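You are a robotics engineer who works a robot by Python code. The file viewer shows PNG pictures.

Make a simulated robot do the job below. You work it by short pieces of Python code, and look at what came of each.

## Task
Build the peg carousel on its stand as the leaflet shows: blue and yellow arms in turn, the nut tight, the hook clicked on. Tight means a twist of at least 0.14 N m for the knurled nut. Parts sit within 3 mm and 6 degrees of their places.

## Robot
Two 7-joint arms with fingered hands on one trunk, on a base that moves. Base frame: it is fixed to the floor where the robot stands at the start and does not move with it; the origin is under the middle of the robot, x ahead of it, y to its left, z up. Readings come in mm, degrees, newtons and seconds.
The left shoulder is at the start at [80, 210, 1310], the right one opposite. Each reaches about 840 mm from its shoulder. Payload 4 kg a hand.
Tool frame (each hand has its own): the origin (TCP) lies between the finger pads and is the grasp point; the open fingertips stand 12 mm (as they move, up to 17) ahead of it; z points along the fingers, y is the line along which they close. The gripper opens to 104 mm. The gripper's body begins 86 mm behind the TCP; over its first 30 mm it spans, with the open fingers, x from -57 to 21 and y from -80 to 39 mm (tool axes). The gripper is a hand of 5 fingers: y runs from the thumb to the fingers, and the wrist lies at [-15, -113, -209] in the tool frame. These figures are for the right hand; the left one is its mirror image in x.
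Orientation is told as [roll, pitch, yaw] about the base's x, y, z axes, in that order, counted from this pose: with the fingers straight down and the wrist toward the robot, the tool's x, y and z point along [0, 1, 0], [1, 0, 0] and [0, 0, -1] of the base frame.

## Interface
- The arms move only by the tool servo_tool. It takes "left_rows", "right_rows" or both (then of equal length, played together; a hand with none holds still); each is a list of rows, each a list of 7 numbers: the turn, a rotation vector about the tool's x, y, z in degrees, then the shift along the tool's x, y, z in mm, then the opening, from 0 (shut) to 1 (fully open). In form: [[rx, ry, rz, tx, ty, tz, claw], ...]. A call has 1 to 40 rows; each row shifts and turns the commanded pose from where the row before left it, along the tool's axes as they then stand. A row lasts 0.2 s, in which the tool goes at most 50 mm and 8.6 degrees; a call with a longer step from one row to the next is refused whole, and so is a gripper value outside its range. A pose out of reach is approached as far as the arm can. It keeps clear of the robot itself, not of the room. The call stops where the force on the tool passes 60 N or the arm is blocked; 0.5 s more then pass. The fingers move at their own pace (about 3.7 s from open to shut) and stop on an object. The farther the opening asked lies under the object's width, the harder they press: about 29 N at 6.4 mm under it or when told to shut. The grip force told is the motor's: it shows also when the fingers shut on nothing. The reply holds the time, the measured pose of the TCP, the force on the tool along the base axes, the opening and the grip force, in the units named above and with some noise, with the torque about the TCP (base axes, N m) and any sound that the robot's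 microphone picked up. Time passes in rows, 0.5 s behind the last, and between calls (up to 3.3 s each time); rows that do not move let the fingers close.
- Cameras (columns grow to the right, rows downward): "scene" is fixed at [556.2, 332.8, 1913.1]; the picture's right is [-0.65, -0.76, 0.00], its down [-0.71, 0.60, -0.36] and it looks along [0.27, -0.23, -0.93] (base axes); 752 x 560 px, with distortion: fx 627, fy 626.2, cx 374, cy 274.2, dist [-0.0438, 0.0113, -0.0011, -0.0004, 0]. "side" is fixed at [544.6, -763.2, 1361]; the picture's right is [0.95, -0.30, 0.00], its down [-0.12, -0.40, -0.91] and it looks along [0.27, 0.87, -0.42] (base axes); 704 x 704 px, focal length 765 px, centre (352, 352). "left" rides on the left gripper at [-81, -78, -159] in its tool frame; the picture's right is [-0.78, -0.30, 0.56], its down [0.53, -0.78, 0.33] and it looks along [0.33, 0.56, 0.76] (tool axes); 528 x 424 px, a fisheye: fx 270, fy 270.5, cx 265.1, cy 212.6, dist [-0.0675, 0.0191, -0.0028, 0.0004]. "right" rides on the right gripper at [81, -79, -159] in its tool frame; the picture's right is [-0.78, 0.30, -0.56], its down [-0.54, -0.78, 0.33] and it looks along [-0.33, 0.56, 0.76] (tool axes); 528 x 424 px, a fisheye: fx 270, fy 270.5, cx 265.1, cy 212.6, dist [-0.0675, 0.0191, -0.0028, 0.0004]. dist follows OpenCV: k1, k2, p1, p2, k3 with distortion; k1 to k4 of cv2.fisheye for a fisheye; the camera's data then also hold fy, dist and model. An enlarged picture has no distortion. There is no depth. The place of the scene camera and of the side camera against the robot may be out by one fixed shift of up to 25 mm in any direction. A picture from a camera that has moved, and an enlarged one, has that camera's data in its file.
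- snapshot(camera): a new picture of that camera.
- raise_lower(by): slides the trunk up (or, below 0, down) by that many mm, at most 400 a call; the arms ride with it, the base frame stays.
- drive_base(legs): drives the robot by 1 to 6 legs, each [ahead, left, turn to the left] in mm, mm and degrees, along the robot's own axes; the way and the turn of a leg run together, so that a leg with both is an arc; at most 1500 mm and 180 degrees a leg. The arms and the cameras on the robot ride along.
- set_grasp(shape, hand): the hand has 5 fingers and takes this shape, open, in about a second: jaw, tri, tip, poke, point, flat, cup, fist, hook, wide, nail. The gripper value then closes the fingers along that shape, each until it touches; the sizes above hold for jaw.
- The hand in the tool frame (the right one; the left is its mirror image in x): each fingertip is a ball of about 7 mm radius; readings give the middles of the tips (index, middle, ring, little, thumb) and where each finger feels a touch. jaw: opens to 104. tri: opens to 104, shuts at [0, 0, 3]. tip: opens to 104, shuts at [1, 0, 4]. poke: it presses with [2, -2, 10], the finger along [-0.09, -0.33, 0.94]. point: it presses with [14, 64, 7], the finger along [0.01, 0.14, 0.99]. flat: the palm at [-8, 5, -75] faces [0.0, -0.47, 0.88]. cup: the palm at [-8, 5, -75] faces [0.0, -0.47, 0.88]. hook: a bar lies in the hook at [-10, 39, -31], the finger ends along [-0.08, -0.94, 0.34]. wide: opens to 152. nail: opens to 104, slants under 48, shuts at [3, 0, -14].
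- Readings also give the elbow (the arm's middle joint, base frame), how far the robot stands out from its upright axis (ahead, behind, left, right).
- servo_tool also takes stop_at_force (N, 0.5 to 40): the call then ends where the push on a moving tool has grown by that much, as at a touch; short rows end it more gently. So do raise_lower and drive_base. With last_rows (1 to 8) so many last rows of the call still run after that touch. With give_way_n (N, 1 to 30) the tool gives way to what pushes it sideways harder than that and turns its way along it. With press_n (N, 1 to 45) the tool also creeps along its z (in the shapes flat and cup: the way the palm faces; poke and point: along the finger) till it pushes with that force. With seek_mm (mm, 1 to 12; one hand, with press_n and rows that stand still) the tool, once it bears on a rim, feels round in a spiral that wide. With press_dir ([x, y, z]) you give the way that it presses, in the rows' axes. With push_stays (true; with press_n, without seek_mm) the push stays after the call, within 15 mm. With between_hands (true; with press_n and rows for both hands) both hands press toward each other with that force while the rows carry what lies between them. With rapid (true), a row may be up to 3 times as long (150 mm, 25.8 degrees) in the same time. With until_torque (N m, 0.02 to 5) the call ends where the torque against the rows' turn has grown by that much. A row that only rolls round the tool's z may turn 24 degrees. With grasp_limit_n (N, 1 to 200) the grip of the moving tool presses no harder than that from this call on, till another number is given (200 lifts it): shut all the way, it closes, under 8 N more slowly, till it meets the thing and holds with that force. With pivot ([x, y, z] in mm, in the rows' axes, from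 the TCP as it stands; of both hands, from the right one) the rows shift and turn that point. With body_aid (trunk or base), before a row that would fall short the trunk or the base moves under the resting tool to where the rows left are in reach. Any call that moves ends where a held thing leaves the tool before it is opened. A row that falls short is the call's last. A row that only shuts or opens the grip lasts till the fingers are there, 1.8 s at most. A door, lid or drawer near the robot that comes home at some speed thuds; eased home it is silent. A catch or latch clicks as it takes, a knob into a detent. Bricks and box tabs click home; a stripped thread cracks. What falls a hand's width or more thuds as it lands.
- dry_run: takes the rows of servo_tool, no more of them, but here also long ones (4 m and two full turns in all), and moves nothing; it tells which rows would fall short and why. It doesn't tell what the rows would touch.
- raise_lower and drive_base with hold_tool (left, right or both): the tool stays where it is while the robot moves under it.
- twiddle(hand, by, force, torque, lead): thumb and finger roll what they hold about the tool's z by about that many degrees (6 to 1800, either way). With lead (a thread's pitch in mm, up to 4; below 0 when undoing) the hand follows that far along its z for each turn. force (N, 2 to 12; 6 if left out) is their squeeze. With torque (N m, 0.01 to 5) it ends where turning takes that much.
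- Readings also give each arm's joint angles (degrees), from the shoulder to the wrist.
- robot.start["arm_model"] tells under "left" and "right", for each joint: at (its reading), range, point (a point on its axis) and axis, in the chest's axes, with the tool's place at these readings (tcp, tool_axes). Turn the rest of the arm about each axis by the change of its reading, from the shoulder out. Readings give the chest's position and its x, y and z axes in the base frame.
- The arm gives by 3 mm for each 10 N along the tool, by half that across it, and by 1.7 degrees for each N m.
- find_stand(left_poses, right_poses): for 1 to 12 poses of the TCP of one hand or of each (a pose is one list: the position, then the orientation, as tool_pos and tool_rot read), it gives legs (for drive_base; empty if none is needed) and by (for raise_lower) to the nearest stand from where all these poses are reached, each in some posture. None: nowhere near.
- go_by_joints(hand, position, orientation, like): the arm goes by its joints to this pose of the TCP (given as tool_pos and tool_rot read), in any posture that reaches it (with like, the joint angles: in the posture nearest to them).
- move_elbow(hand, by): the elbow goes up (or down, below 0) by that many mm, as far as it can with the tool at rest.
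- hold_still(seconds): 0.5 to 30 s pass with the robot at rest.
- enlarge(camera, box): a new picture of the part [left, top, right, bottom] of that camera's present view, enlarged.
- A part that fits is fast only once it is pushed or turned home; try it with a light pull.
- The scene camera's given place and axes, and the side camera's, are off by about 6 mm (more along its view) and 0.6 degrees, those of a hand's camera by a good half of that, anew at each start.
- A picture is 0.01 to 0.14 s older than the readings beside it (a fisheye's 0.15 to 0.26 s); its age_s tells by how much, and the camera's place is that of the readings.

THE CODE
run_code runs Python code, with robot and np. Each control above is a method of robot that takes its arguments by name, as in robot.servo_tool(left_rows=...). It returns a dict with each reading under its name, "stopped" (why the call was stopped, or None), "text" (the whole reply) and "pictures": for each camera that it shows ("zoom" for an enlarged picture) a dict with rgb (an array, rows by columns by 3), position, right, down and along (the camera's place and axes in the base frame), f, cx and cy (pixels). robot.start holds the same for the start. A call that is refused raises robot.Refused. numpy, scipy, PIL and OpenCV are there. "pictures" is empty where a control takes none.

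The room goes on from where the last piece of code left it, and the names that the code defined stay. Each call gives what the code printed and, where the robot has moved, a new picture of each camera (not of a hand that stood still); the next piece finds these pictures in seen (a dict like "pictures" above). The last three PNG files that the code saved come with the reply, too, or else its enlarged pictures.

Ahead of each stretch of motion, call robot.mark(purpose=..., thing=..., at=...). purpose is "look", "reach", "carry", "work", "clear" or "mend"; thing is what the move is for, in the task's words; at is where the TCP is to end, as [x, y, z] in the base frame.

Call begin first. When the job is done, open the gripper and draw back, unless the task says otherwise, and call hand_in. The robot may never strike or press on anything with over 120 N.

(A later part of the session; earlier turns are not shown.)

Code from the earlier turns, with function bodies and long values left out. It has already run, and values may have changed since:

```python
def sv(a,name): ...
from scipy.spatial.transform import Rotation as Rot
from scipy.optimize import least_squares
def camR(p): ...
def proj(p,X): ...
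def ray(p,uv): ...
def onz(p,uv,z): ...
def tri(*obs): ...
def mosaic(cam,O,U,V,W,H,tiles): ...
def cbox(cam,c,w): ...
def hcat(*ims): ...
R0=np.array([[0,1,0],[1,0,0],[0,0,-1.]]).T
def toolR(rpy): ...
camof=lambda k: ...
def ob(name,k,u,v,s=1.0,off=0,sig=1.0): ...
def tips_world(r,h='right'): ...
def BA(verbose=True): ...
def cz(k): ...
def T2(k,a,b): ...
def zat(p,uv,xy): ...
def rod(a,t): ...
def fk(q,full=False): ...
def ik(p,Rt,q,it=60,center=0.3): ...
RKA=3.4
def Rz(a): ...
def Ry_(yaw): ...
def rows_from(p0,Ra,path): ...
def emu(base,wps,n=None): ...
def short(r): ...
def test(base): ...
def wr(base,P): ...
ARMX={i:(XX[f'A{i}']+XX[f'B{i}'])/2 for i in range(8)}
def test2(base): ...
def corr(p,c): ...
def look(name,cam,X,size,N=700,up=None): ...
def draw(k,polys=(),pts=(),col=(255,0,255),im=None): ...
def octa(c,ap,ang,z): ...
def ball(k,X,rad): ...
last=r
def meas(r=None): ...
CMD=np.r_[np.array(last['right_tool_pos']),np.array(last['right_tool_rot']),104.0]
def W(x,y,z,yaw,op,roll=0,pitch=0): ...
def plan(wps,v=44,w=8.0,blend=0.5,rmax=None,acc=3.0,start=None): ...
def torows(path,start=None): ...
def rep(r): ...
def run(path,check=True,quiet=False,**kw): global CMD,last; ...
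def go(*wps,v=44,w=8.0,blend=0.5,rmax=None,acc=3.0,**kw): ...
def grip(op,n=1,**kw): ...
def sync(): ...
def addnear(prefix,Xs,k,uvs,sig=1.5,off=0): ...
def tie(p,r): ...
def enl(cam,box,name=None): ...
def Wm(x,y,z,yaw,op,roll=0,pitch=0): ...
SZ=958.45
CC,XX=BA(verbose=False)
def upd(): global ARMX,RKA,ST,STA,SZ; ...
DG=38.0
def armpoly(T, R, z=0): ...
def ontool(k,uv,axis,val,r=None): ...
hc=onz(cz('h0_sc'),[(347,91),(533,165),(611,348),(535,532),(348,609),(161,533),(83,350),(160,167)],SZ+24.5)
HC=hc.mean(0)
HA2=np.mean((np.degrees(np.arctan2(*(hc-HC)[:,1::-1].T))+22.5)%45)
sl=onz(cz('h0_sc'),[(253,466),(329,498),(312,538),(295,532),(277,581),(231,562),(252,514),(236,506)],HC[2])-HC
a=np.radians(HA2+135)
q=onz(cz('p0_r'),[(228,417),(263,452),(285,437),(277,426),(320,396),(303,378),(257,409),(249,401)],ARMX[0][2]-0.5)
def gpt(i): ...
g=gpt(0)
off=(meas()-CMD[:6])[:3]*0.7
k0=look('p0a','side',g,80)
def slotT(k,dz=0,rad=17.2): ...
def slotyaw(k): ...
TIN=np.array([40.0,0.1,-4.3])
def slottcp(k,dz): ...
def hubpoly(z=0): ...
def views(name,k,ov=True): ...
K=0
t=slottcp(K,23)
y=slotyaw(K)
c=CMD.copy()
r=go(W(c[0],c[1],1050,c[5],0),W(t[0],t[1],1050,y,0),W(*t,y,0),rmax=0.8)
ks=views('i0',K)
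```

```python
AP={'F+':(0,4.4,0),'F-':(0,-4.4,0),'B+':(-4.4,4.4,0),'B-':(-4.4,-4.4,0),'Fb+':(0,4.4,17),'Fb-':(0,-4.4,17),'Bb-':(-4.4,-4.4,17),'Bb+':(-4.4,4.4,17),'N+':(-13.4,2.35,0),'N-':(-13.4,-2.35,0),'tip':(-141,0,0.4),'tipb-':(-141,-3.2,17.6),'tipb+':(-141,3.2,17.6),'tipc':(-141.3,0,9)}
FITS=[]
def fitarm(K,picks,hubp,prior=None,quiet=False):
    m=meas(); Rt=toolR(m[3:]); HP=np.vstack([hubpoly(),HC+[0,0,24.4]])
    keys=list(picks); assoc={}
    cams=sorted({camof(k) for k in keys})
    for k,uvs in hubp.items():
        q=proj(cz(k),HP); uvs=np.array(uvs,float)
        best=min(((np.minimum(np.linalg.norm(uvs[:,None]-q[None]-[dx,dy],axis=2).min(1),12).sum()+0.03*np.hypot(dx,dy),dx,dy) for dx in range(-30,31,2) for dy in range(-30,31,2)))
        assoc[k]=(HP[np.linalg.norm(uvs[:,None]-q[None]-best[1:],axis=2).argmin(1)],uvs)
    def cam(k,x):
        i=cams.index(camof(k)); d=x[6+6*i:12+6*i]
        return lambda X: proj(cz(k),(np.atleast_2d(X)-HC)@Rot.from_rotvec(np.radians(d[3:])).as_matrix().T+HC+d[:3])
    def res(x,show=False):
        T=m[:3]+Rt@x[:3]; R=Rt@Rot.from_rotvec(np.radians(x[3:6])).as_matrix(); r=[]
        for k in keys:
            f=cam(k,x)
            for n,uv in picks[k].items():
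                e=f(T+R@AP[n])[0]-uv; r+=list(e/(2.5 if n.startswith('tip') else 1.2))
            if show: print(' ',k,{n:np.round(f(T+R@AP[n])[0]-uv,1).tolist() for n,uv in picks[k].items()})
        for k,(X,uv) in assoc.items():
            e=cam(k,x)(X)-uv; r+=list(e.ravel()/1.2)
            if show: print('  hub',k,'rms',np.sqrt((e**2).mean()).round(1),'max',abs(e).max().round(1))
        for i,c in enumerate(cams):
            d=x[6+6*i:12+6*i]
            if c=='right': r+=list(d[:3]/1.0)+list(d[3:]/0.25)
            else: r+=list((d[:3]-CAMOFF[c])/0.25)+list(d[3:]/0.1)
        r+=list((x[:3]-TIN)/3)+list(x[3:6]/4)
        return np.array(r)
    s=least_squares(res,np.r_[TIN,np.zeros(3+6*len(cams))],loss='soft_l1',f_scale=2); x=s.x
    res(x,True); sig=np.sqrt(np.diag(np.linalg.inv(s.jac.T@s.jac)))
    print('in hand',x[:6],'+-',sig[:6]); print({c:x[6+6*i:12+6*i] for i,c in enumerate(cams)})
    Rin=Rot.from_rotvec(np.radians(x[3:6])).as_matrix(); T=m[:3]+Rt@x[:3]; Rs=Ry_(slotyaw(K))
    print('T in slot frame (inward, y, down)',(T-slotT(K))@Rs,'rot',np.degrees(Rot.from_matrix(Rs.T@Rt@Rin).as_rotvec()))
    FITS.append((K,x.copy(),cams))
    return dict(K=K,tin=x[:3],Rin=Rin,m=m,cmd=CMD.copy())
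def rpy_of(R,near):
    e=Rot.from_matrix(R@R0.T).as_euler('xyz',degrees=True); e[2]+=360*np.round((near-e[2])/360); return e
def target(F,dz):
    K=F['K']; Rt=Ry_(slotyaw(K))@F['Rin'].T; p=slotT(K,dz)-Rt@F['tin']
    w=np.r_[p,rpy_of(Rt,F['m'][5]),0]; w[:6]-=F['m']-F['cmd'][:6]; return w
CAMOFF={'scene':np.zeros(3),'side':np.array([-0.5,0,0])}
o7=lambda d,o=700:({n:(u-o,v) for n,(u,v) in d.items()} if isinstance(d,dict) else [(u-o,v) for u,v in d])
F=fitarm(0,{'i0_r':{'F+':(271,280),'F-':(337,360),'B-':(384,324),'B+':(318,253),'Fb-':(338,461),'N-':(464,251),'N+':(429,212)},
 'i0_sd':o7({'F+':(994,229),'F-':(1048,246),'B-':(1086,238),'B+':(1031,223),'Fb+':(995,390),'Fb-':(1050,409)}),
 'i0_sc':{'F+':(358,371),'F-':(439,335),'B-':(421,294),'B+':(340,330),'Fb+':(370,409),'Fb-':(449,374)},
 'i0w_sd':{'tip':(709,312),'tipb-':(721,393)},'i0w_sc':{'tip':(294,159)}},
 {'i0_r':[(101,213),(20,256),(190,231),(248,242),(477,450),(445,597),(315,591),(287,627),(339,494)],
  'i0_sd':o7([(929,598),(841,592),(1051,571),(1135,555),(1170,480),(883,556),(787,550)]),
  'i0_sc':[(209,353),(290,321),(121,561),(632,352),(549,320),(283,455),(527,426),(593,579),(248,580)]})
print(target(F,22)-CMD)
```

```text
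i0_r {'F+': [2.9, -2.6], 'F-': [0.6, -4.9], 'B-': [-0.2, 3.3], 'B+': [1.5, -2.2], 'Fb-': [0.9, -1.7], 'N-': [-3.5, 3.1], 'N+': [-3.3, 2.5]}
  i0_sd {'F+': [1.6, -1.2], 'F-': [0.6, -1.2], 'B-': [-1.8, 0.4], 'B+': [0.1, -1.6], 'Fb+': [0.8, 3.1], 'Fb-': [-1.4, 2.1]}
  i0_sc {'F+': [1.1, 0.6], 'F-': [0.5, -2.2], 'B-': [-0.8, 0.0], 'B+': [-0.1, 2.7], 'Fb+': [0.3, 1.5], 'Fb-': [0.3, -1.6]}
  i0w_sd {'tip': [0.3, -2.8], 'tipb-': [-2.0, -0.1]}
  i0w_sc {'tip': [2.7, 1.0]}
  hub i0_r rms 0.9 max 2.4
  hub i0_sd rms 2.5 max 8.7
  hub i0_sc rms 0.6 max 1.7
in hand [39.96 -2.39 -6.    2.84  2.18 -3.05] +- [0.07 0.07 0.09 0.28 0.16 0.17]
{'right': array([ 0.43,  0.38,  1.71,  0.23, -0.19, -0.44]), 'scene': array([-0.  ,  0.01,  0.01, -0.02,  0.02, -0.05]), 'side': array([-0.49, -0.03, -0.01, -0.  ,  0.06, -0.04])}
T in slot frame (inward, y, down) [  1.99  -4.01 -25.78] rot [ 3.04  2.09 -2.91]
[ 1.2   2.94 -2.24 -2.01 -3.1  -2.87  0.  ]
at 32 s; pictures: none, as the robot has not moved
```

```python
def setAP(w,th,nw,nl,h):
    global HT; HT=th
    AP.update({'F+':(0,w,0),'F-':(0,-w,0),'B+':(-th,w,0),'B-':(-th,-w,0),'Fb+':(0,w,h),'Fb-':(0,-w,h),'Bb-':(-th,-w,h),'Bb+':(-th,w,h),'N+':(-nl,nw,0),'N-':(-nl,-nw,0)})
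setAP(4.42,4.72,2.3,13.85,16.8)
P0=({'i0_r':{'F+':(271,280),'F-':(337,360),'B-':(384,324),'B+':(318,253),'Fb-':(338,461),'N-':(464,251),'N+':(429,212)},
 'i0_sd':o7({'F+':(994,229),'F-':(1048,246),'B-':(1086,238),'B+':(1031,223),'Fb+':(995,390),'Fb-':(1050,409)}),
 'i0_sc':{'F+':(358,371),'F-':(439,335),'B-':(421,294),'B+':(340,330),'Fb+':(370,409),'Fb-':(449,374)},
 'i0w_sd':{'tip':(709,312),'tipb-':(721,393)},'i0w_sc':{'tip':(294,159)}},
 {'i0_r':[(101,213),(20,256),(190,231),(248,242),(477,450),(445,597),(315,591),(287,627),(339,494)],
  'i0_sd':o7([(929,598),(841,592),(1051,571),(1170,480),(883,556),(787,550),(867,263)]),
  'i0_sc':[(209,353),(290,321),(121,561),(632,352),(549,320),(283,455),(527,426),(593,579),(248,580)]})
def slotT(k,dz=0,rad=17.05):
    ph=np.radians(HA2+45*k); return HC+[rad*np.cos(ph),rad*np.sin(ph),dz]
F=fitarm(0,*P0)
TIN=F['tin'].copy(); RIN=F['Rin'].copy()
def views(name,k,ov=False,wide=True):
    m=meas(); Rt=toolR(m[3:]); T=m[:3]+Rt@TIN; Rt=Rt@RIN; c=(T+slotT(k))/2+Rt@[0,0,0]
    ks=[look(name,'right',c,60),look(name,'side',c,70),look(name,'scene',c,70)]
    if wide: ks+=[look(name+'w','side',T+Rt@[-70,0,20],180,N=900),look(name+'w','scene',T+Rt@[-70,0,0],180,N=900)]
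    ims=[draw(kk,[],list(hubpoly())+list(armpoly(T,Rt)) if ov else []) for kk in ks]
    sv(hcat(*ims[:2]),'a.png'); sv(ims[2],'b.png')
    if wide: sv(hcat(*ims[3:]),'c.png')
    return ks
r=go(target(F,22),v=4,w=2.5,acc=1)
ks=views('i0b',0)
```

```text
i0_r {'F+': [0.9, -0.9], 'F-': [-1.2, -3.1], 'B-': [1.2, 2.9], 'B+': [2.8, -2.5], 'Fb-': [0.4, -1.4], 'N-': [-1.4, 1.3], 'N+': [-0.5, 1.8]}
  i0_sd {'F+': [0.2, -0.4], 'F-': [-0.6, -0.5], 'B-': [-0.4, 0.5], 'B+': [1.2, -1.3], 'Fb+': [-0.0, 2.0], 'Fb-': [-2.0, 0.8]}
  i0_sc {'F+': [1.3, 1.9], 'F-': [1.1, -1.1], 'B-': [-1.7, -1.8], 'B+': [-1.3, 1.2], 'Fb+': [0.6, 1.8], 'Fb-': [1.0, -1.5]}
  i0w_sd {'tip': [-0.4, -3.7], 'tipb-': [-2.4, -0.9]}
  i0w_sc {'tip': [2.6, 1.2]}
  hub i0_r rms 0.9 max 2.2
  hub i0_sd rms 1.4 max 3.9
  hub i0_sc rms 0.6 max 1.7
in hand [40.04 -2.38 -5.88  3.02  2.09 -3.07] +- [0.07 0.08 0.08 0.29 0.16 0.16]
{'right': array([ 0.43,  0.49,  1.42,  0.31, -0.35, -0.42]), 'scene': array([-0.01,  0.01,  0.  ,  0.  ,  0.  , -0.05]), 'side': array([-0.54, -0.03,  0.03, -0.  ,  0.04, -0.04])}
T in slot frame (inward, y, down) [  1.92  -4.01 -25.67] rot [ 3.22  2.   -2.93]
stopped: None | time 33.3 | tool_pos [788.3, 332.1, 1000.2] | tool_rot [-1.8, -3.1, 109.8] | contact_force [0.6, 0.2, -0.1] | torque [0.02, 0.02, -0.03] | grip_width 0.7 | finger_force 29.2 | joint angles [21.7, 41.2, -20.0, 73.7, 53.2, -98.1, -67.5] | elbow [609.3, 69.4, 1073.4]
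    right_fingertips: [[8.8, 7.6, 3.8], [-7.6, 8.6, 4.7], [-24.8, -3.4, -64.8], [-37.3, -5.9, -70.5], [0.8, -8.0, 3.4]]
    right_touch: [[9.3, 3.4, 3.2], [-8.4, 4.7, 4.1], -, -, [1.3, -4.1, 2.4]]
    right joints allow a turn about the tool's z of: [260.0, -120.0]
    chest position: [250.8, 174.0, 1310.3]
    meas-cmd [-0.36 -0.59  1.24  0.11  0.17 -0.04]
at 33 s; pictures: scene, right, side, a.png, b.png, c.png
```

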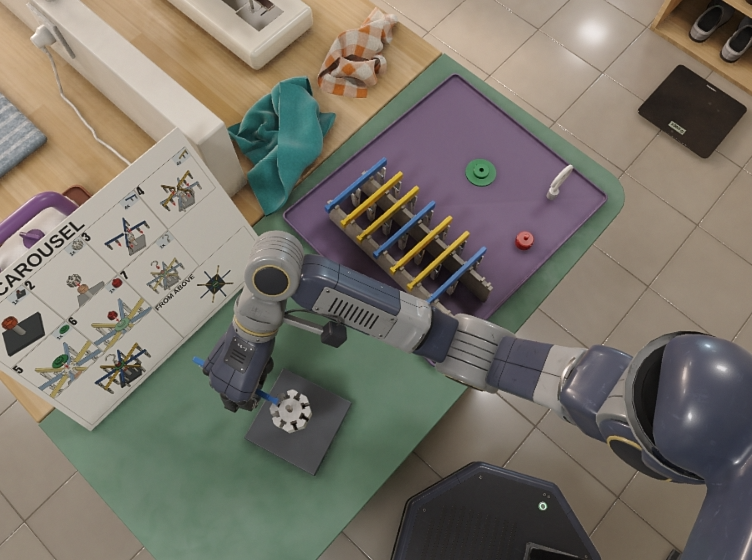

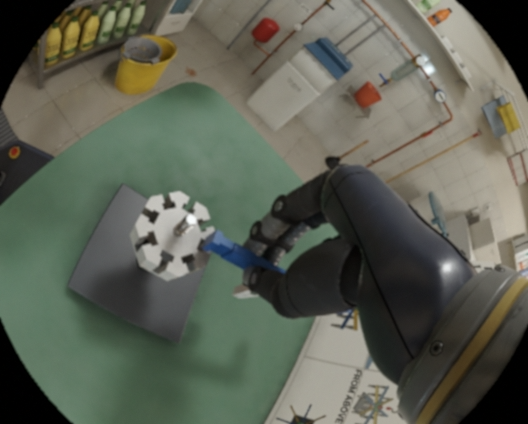

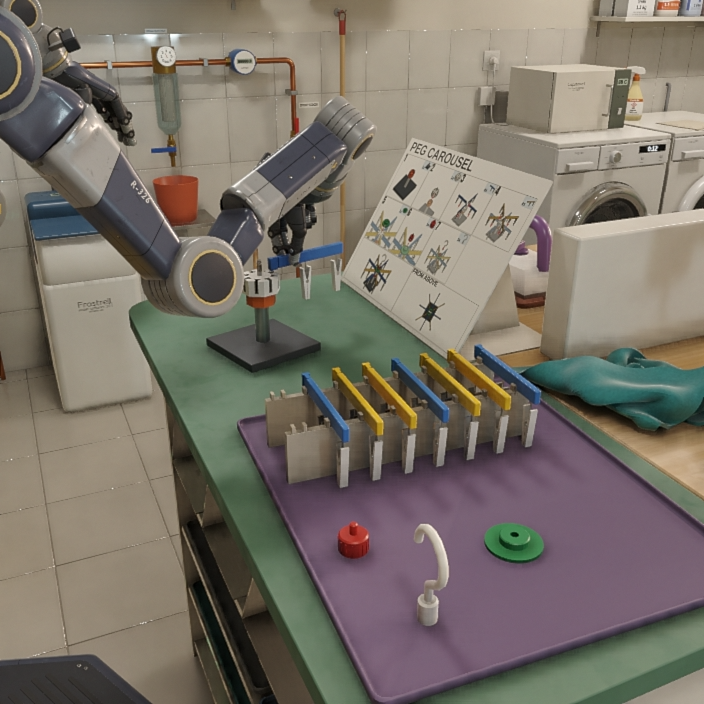

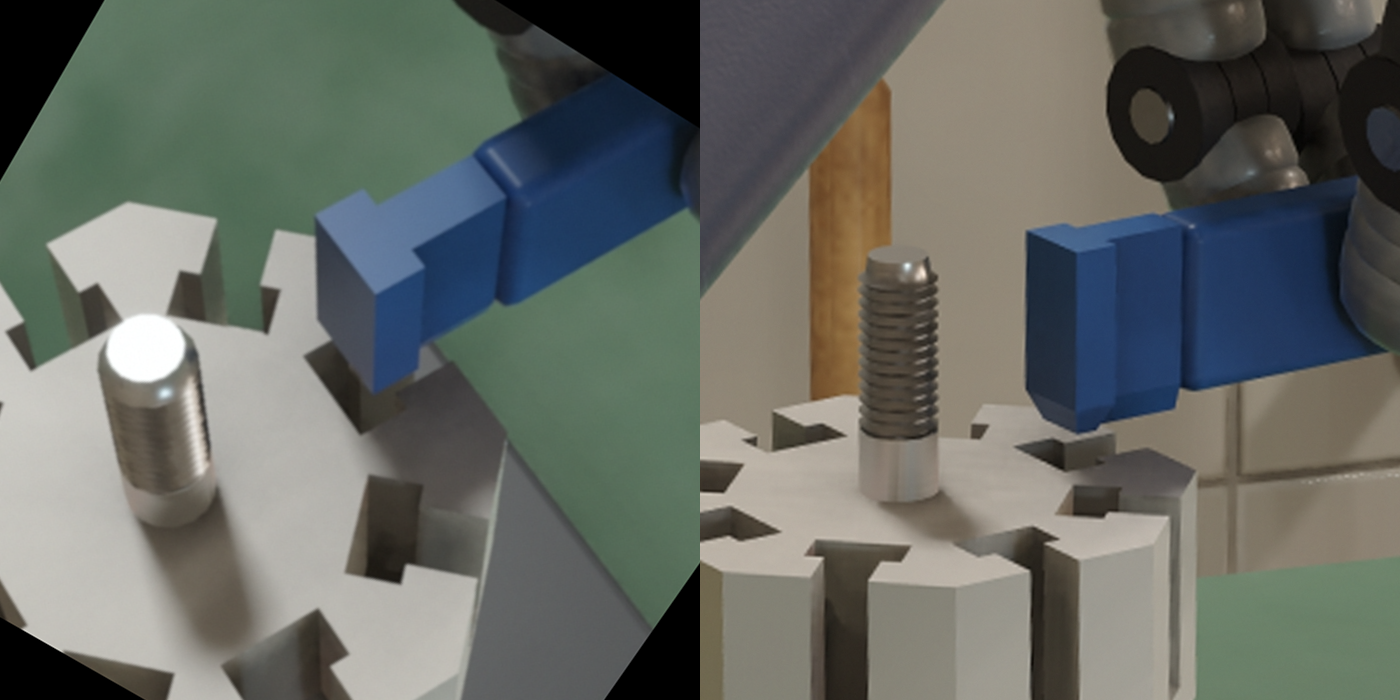

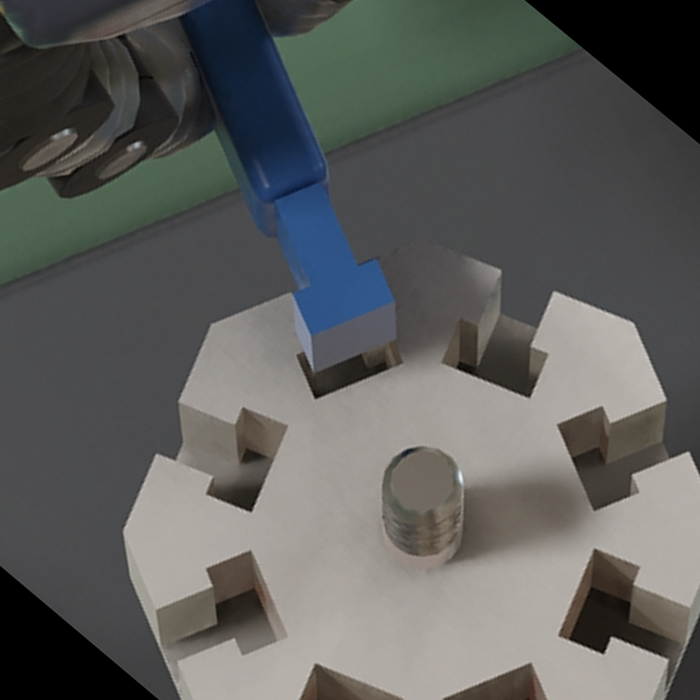

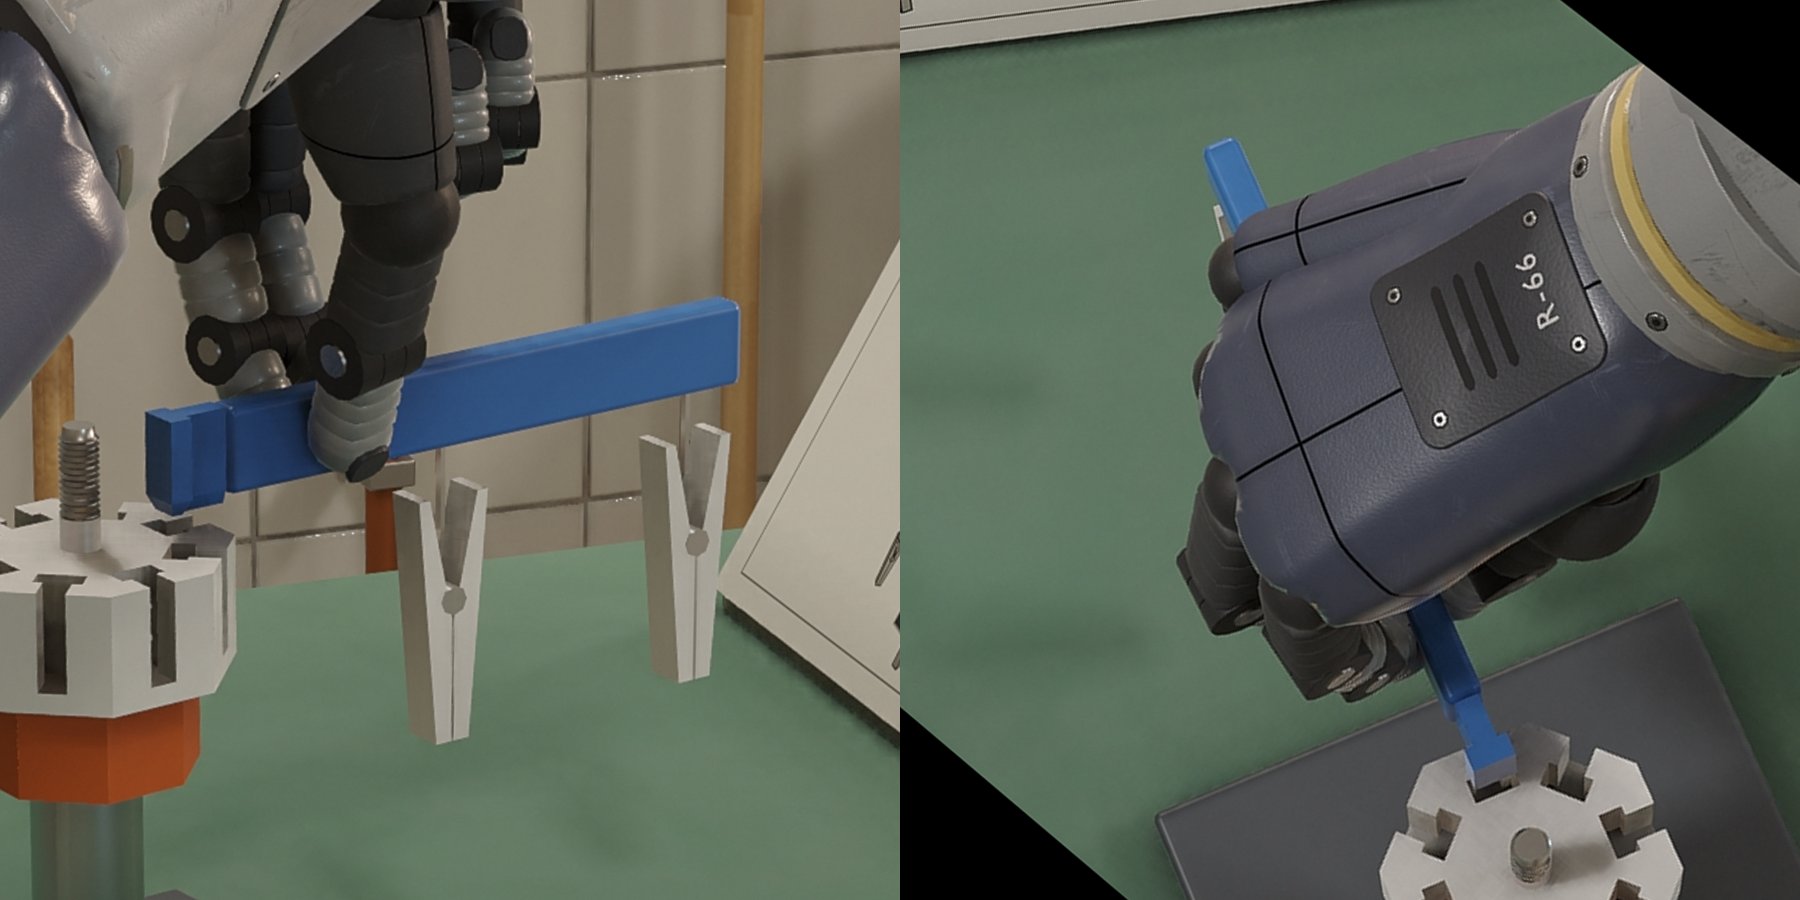

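```python
F=fitarm(0,{'i0b_r':{'F+':(315,216),'F-':(375,293),'B-':(424,266),'B+':(362,190),'Fb-':(372,392),'N-':(505,198),'N+':(473,156)},
 'i0b_sd':o7({'F+':(1027,231),'F-':(1077,252),'B-':(1116,245),'B+':(1067,224),'Fb+':(1027,387),'Fb-':(1077,409),'Bb-':(1116,401)}),
 'i0b_sc':{'F+':(311,336),'F-':(394,302),'B-':(376,259),'B+':(293,293),'Fb+':(314,373),'Fb-':(396,339)},
 'i0bw_sd':{'tip':(728,299),'tipb-':(738,381)},'i0bw_sc':{'tip':(319,142)}},
 {'i0b_r':[(128,202),(47,244),(218,220),(275,230),(507,441),(477,579),(346,573),(318,608),(368,476),(304,357),(361,434),(222,666),(267,334)],
  'i0b_sd':o7([(956,588),(868,582),(1078,560),(1162,543),(1196,471),(910,546),(815,540),(898,255)]),
  'i0b_sc':[(212,324),(123,532),(635,323),(553,291),(287,426),(530,397),(596,549),(251,551),(316,398),(402,362)]})
print(target(F,20)-CMD)
```

```text
i0b_r {'F+': [1.1, -1.3], 'F-': [-0.1, -0.1], 'B-': [0.3, 0.1], 'B+': [2.8, -1.0], 'Fb-': [0.1, 2.0], 'N-': [-2.1, -0.9], 'N+': [-1.6, 2.1]}
  i0b_sd {'F+': [0.3, -1.6], 'F-': [-0.3, -0.6], 'B-': [-0.0, -1.4], 'B+': [-0.5, -2.4], 'Fb+': [0.2, 2.1], 'Fb-': [-0.7, 3.0], 'Bb-': [-0.5, 2.9]}
  i0b_sc {'F+': [0.8, -0.4], 'F-': [0.2, -0.3], 'B-': [-0.3, -0.2], 'B+': [0.3, -0.3], 'Fb+': [-0.2, -0.6], 'Fb-': [-1.1, 0.0]}
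  i0bw_sd {'tip': [-0.4, -2.4], 'tipb-': [-1.8, -0.6]}
  i0bw_sc {'tip': [2.5, 1.3]}
  hub i0b_r rms 1.7 max 7.6
  hub i0b_sd rms 2.3 max 8.6
  hub i0b_sc rms 0.7 max 1.4
in hand [40.27 -3.5  -6.41  3.27  2.08 -3.04] +- [0.06 0.07 0.09 0.27 0.15 0.16]
{'right': array([-0.03,  1.67,  0.82,  0.2 ,  0.14, -0.42]), 'scene': array([-0.01,  0.01,  0.02, -0.02, -0.03, -0.02]), 'side': array([-0.5 ,  0.02,  0.04, -0.02,  0.04, -0.05])}
T in slot frame (inward, y, down) [ -1.16   0.03 -22.7 ] rot [ 0.21  0.2  -0.06]
[-1.04 -0.49 -2.55 -0.19 -0.22 -0.05  0.  ]
at 33 s; pictures: none, as the robot has not moved
```

```python
def insert(F,dzs=(21.5,20,18,15,12,9,6,3,1,-0.5,-2,-3),f=6):
    return run([target(F,d) for d in dzs],stop_at_force=f)
r=insert(F)
ks=views('i0c',0)
```

```text
stopped: None | time 36.2 | tool_pos [787.1, 332.1, 975.9] | tool_rot [-2.1, -3.4, 109.9] | contact_force [1.6, 0.4, 2.1] | torque [-0.04, 0.09, 0.0] | grip_width 1.4 | finger_force 29.1 | joint angles [21.8, 38.7, -20.3, 72.4, 52.4, -95.2, -70.4] | elbow [599.3, 65.8, 1065.4]
    right_fingertips: [[9.4, 8.0, 2.9], [-8.0, 9.1, 3.8], [-24.8, -3.4, -64.8], [-37.3, -5.9, -70.5], [-0.5, -8.0, 3.7]]
    right_touch: [[8.8, 3.6, 3.3], [-8.0, 4.8, 4.1], -, -, [0.9, -4.4, 2.8]]
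    right joints allow a turn about the tool's z of: [250.0, -110.0]
    chest position: [250.7, 174.0, 1310.4]
    meas-cmd [-0.52 -0.09  2.49  0.    0.09  0.11]
at 36 s; pictures: scene, right, side, a.png, b.png, c.png
```

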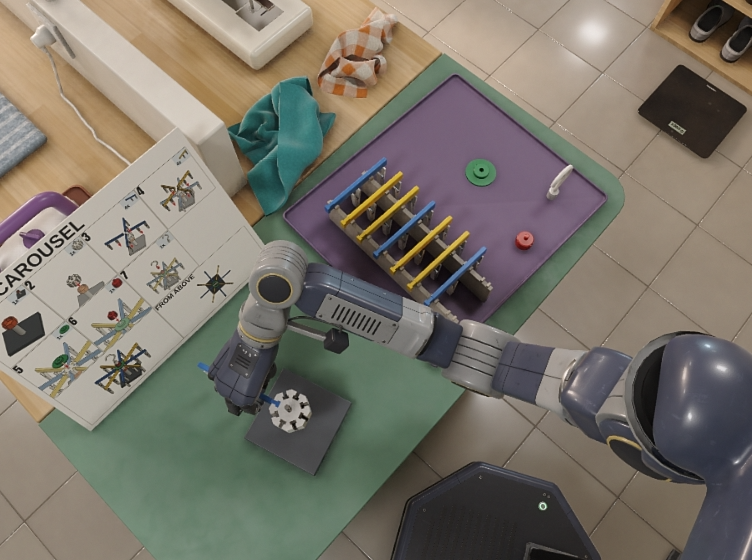

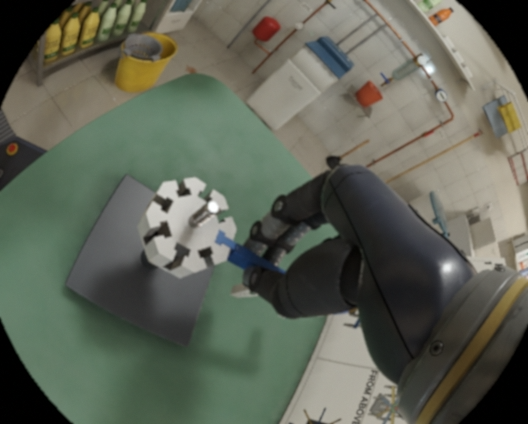

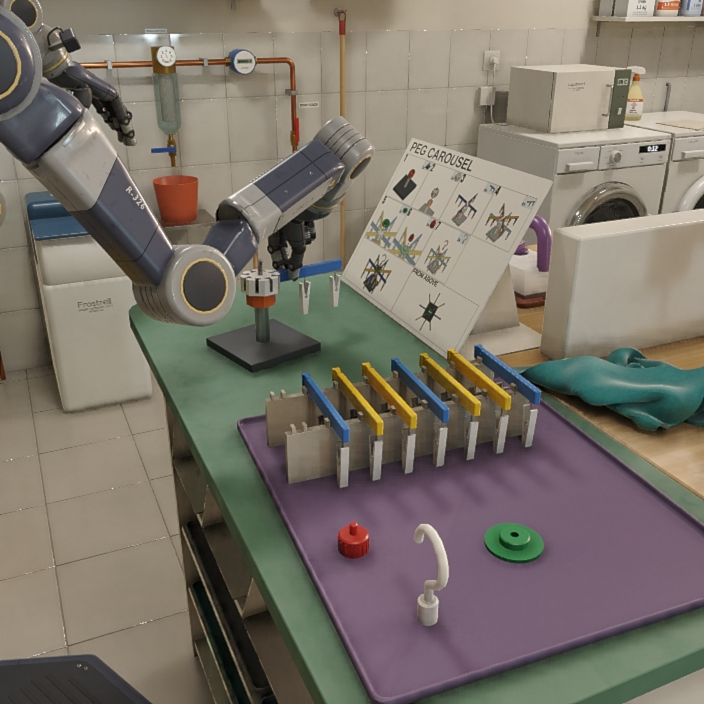

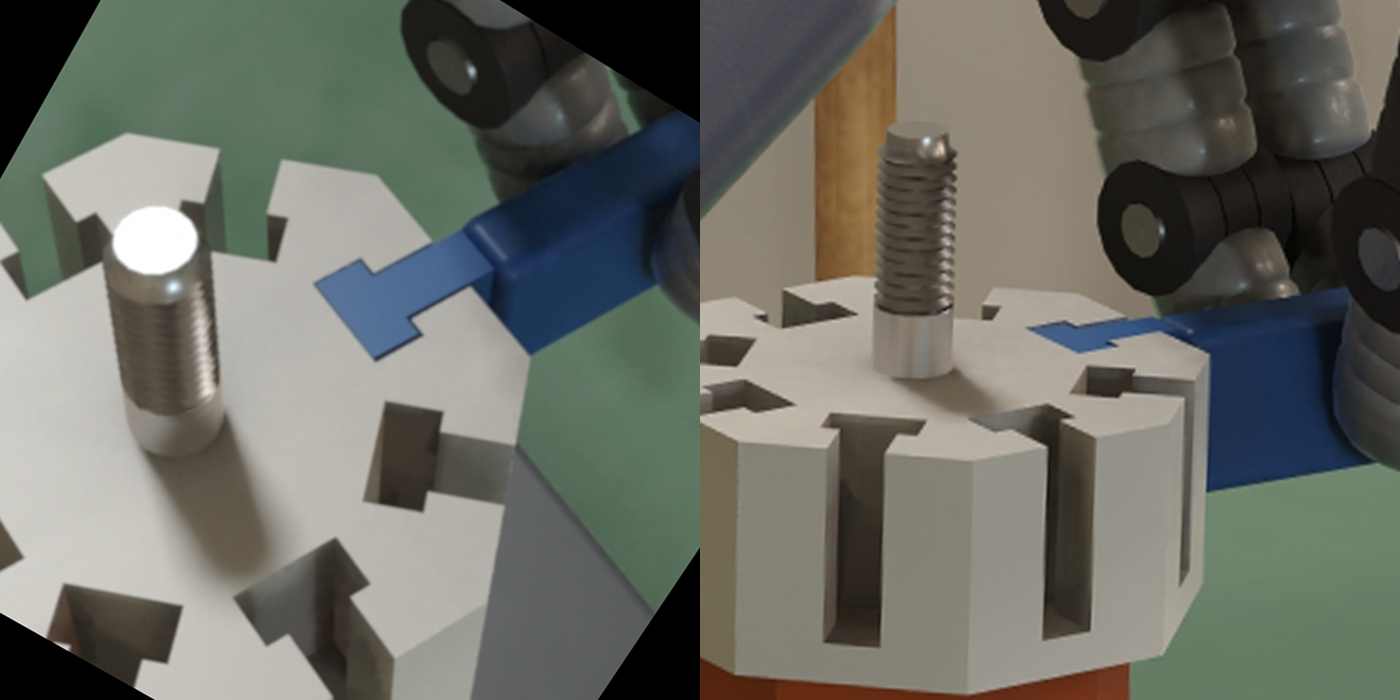

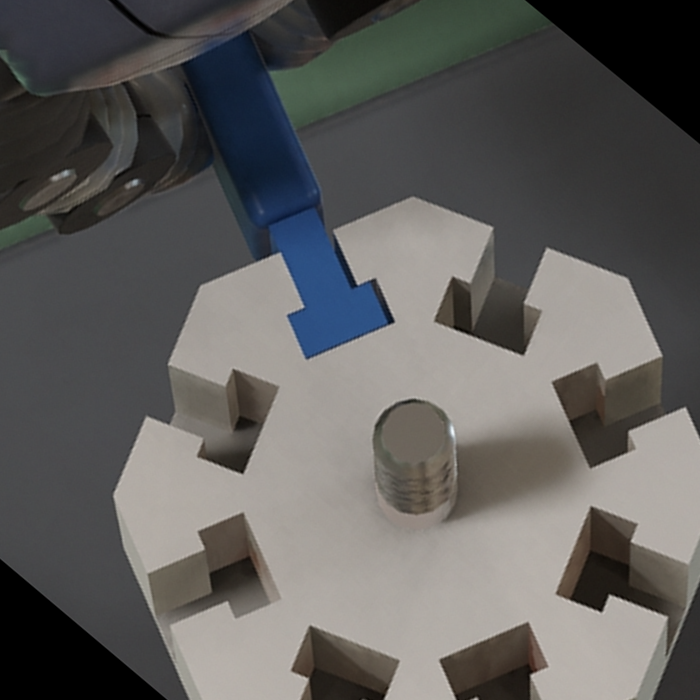

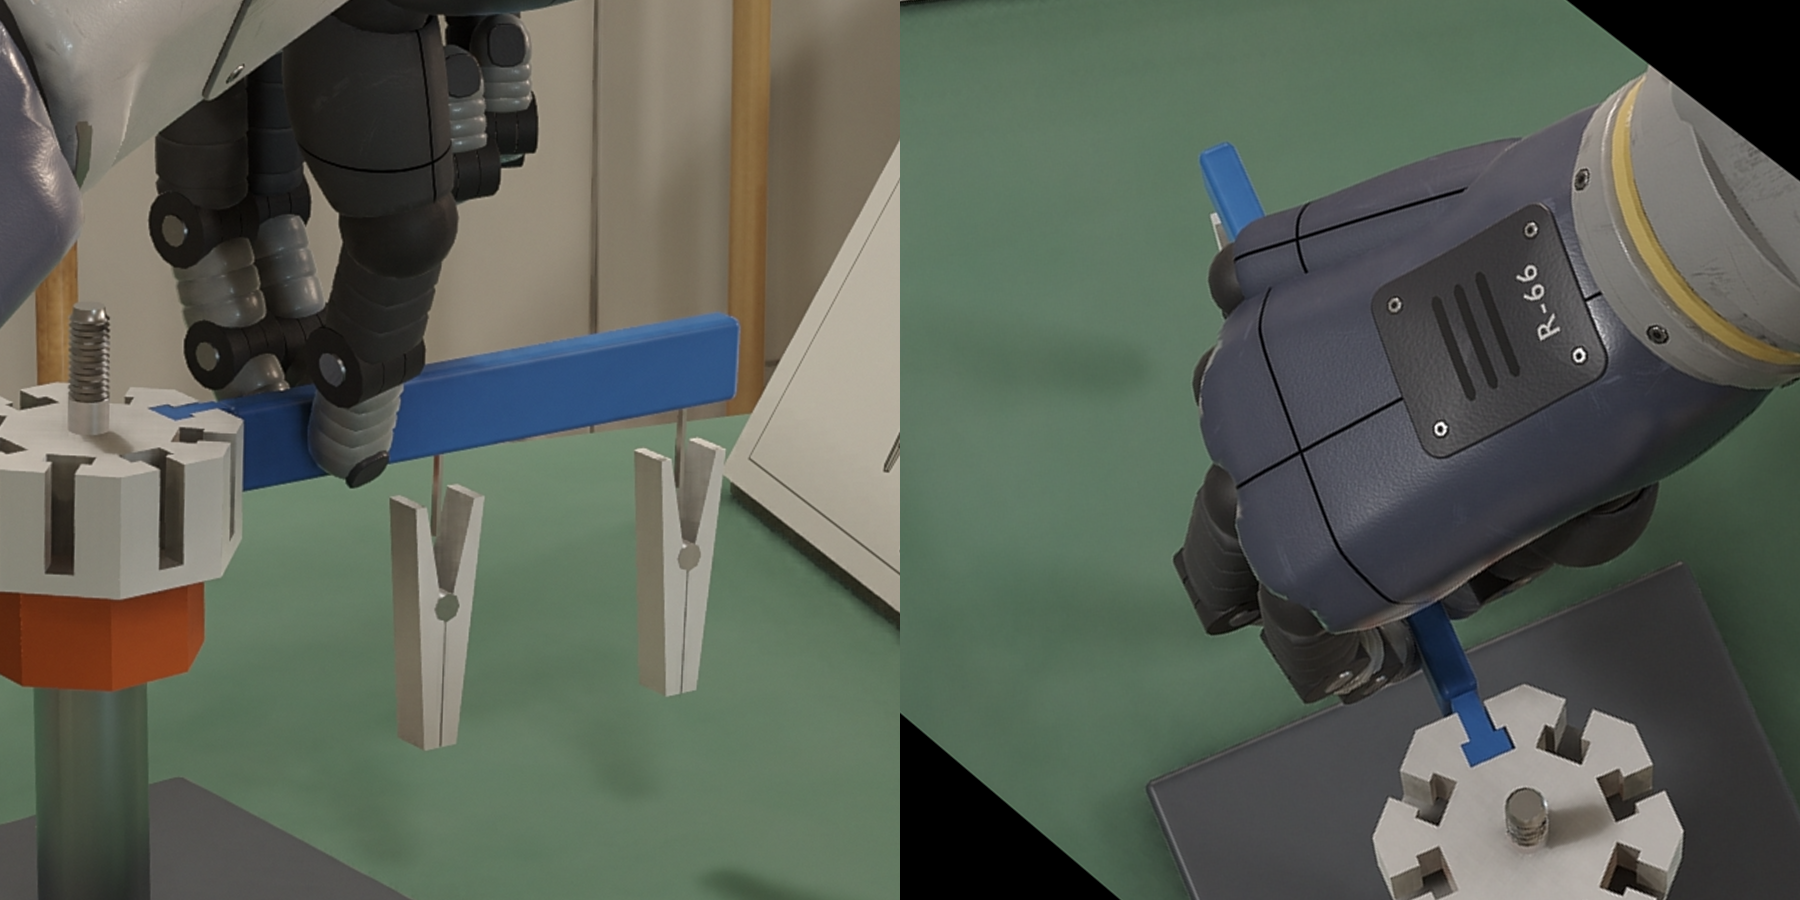

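```python
def release_and_pick(i,colour,prev,zt=1045):
    robot.mark(purpose='clear',thing=prev,at=[float(CMD[0]),float(CMD[1]),zt])
    c=CMD.copy(); c[2]+=0.7; c[6]=16
    run([c],check=False,quiet=True)
    if last['right_grip_width']<12: grip(16,quiet=True)
    print('open',last['right_grip_width'],last['right_finger_force'],last['right_contact_force'],last.get('right_touch'))
    g=gpt(i); y=RKA-2
    robot.mark(purpose='reach',thing=colour+' arm',at=[float(x) for x in g])
    up=c.copy(); up[2]=zt+10
    go(up,W(g[0],g[1],1020,y,13),W(g[0],g[1],g[2]+20,y,13),rmax=0.9,quiet=True)
    assert not last['stopped'], last['text']
    off=(meas()-CMD[:6])[:3]; print('off',off); assert abs(off).max()<3.5
    r=go(W(*(g-off*0.85),y,13),v=10,acc=2,stop_at_force=5)
    print('arm in tool',(ARMX[i]-meas()[:3])@toolR(meas()[3:]))
    assert not r['stopped'] and np.linalg.norm(r['right_contact_force'])<4
    r=grip(0,n=1)
    ks=[look(f'p{i}','right',g+[0,15,0],100),look(f'p{i}','side',g,80)]
    sv(hcat(*[draw(k,[armpoly(ARMX[i],Ry_(RKA))]) for k in ks]),'a.png')
    ks=[look(f'h{i}','scene',HC,80),look(f'h{i}','side',HC,300)]
    sv(hcat(draw(ks[0],[],hubpoly()),draw(ks[1])),'b.png')
release_and_pick(1,'blue','blue arm')
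```

```text
open 17.1 0.2 [-0.6, 0.8, -0.7] None
off [-0.21 -0.49  1.28]
stopped: None | time 43.2 | tool_pos [735.8, -2.0, 941.7] | tool_rot [0.1, 0.0, 1.4] | contact_force [-0.2, -0.3, -0.2] | torque [0.0, -0.03, 0.01] | grip_width 13.6 | finger_force 0.1 | joint angles [47.9, -9.3, 2.3, 122.0, 11.8, -77.3, -17.3] | elbow [363.7, 57.1, 1016.4]
    right_fingertips: [[8.6, 14.0, 4.2], [-8.8, 13.3, 4.3], [-24.7, -7.0, -55.8], [-35.4, -9.1, -62.8], [0.2, -14.0, 3.3]]
    right joints allow a turn about the tool's z of: [80.0, -70.0]
    chest position: [250.2, 173.2, 1309.5]
    meas-cmd [-0.89 -0.7   1.36  0.1   0.    0.13]
arm in tool [38.26 -0.53 -4.66]
stopped: None | time 44.6 | tool_pos [736.1, -2.5, 941.7] | tool_rot [0.1, -0.1, 1.2] | contact_force [1.7, -0.4, 1.1] | torque [-0.03, 0.0, -0.07] | grip_width 1.4 | finger_force 29.3 | joint angles [47.9, -9.3, 2.3, 122.0, 11.7, -77.2, -17.2] | elbow [363.7, 57.1, 1016.4]
    right_mean force: [0.62, -0.04, 0.34]
    right_fingertips: [[12.2, 8.1, 4.2], [-6.9, 8.7, 4.0], [-25.7, -7.1, -61.7], [-36.1, -6.2, -67.9], [0.8, -6.6, 1.6]]
    right_touch: [[12.2, 4.4, 4.1], [-7.4, 4.5, 2.9], -, -, [1.9, -3.4, 3.0]]
    right joints allow a turn about the tool's z of: [80.0, -70.0]
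    chest position: [250.4, 173.1, 1309.6]
    meas-cmd [-0.59 -1.2   1.36  0.1  -0.1  -0.07]
at 45 s; pictures: scene, right, side, a.png, b.png
```

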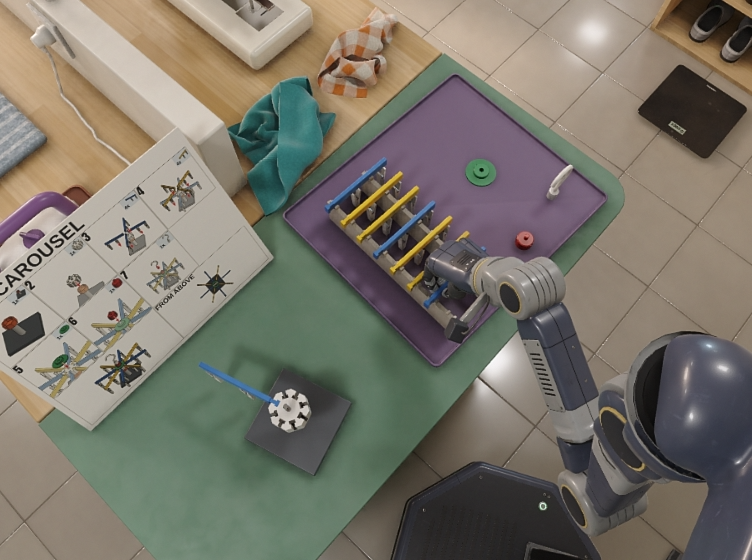

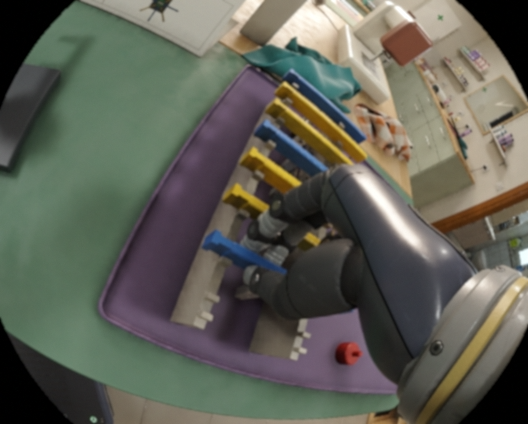

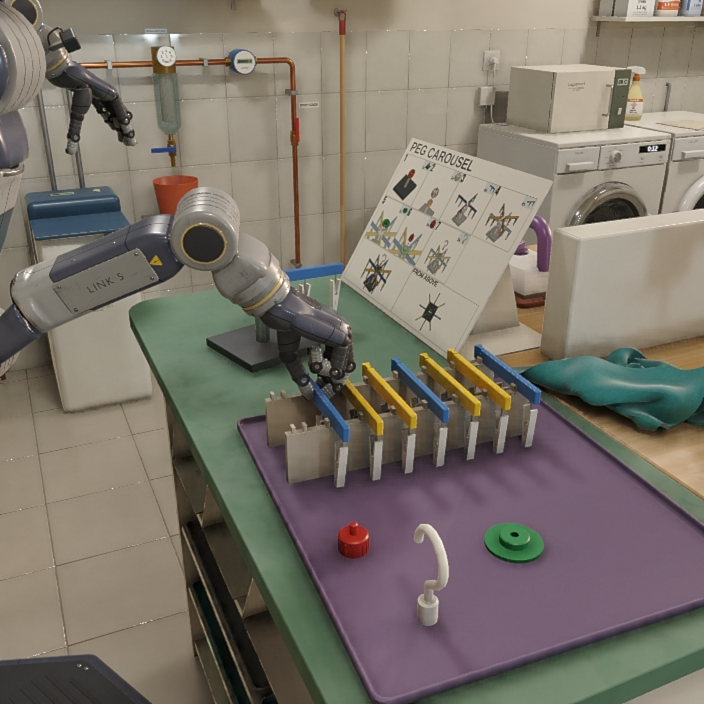

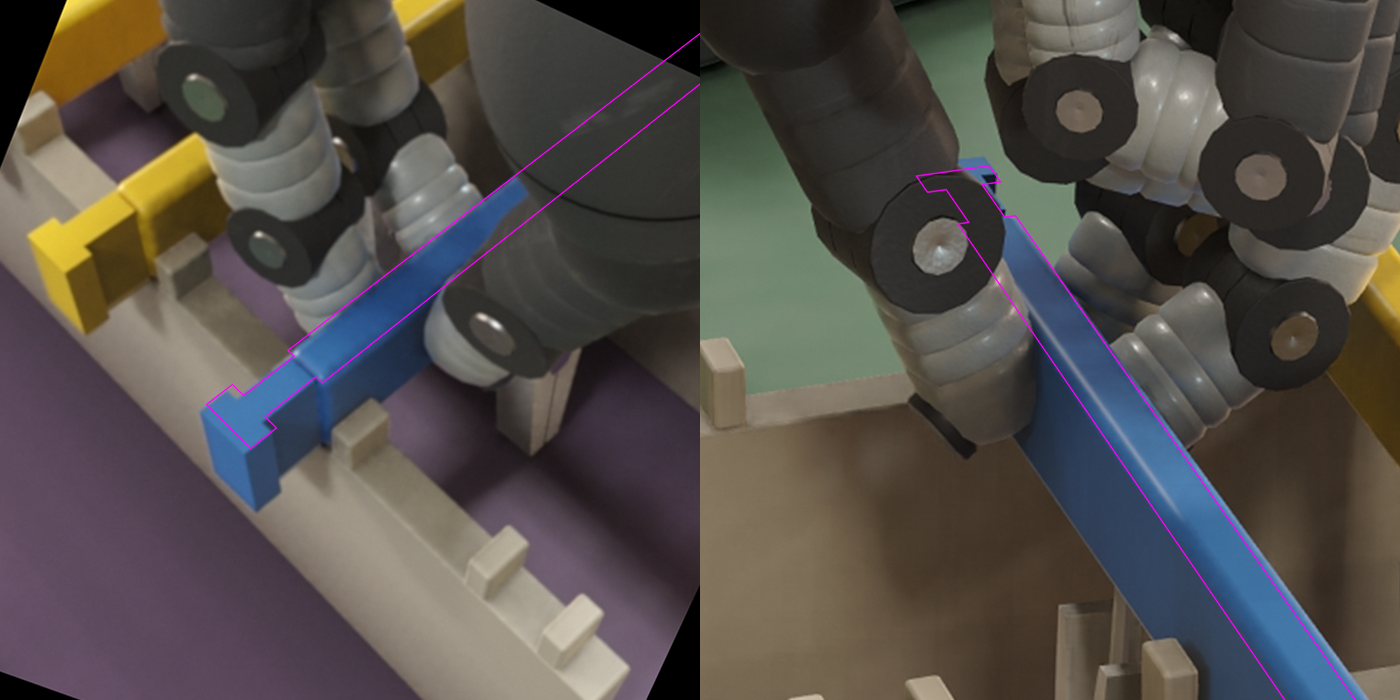

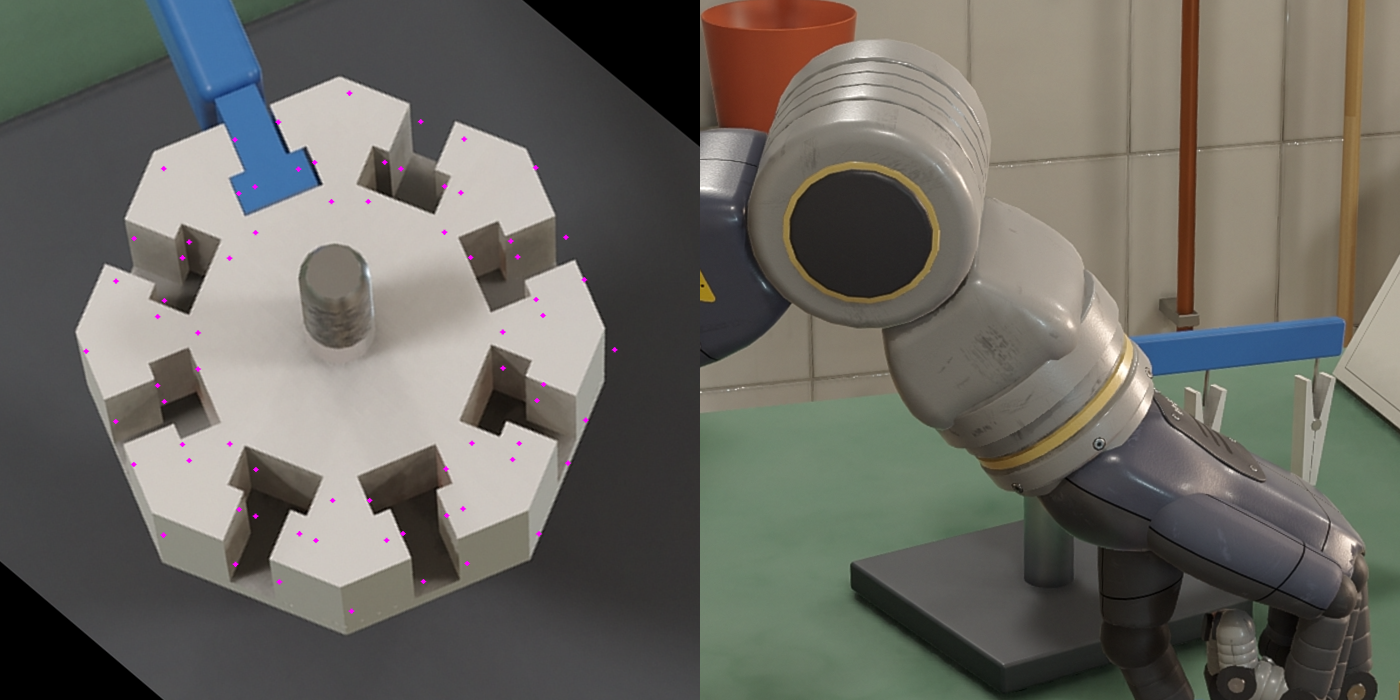

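```python
TIN=np.array([40.0,-2.4,-6.0])
def hoverpose(K,dz,dp=(0,0,0)):
    Rt=Ry_(slotyaw(K))@RIN.T; p=slotT(K,dz)+dp-Rt@TIN
    return np.r_[p-[-0.5,-0.7,1.2],rpy_of(Rt,slotyaw(K)),0]
def carry(K,colour,zl,zh,dz=24,dp=(0,0,0),mid=None):
    h=hoverpose(K,dz,dp); c=CMD.copy(); c[2]=zl; a=h.copy(); a[2]=zh
    robot.mark(purpose='carry',thing=colour+' arm',at=[float(x) for x in hoverpose(K,0)[:3]])
    return go(*([c]+(mid or [])+[a,h]),rmax=0.8)
K=4
r=carry(K,'blue',1045,1020,dz=27,dp=(2.3,1.0,0))
ks=views('i1',K)
```

```text
stopped: None | time 49.1 | tool_pos [684.3, 286.5, 1003.2] | tool_rot [-2.0, -3.1, -70.3] | contact_force [-0.2, 0.5, 0.1] | torque [-0.01, 0.01, -0.02] | grip_width 1.5 | finger_force 29.0 | joint angles [-63.5, 49.9, 60.4, 82.3, -86.3, -112.2, 87.2] | elbow [385.3, 260.0, 1108.7]
    right_fingertips: [[11.6, 5.8, 2.7], [-9.0, 9.3, 4.7], [-26.2, -3.2, -64.5], [-37.1, -4.7, -71.0], [-2.2, -7.4, 2.4]]
    right_touch: [[11.0, 2.6, 3.3], [-9.6, 5.6, 4.0], -, -, [-0.7, -4.4, 3.8]]
    right joints allow a turn about the tool's z of: [90.0, -160.0]
    chest position: [249.2, 174.4, 1309.5]
    meas-cmd [-0.56 -0.35 -0.59  0.01 -0.03 -0.01]
at 49 s; pictures: scene, right, side, a.png, b.png, c.png
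```

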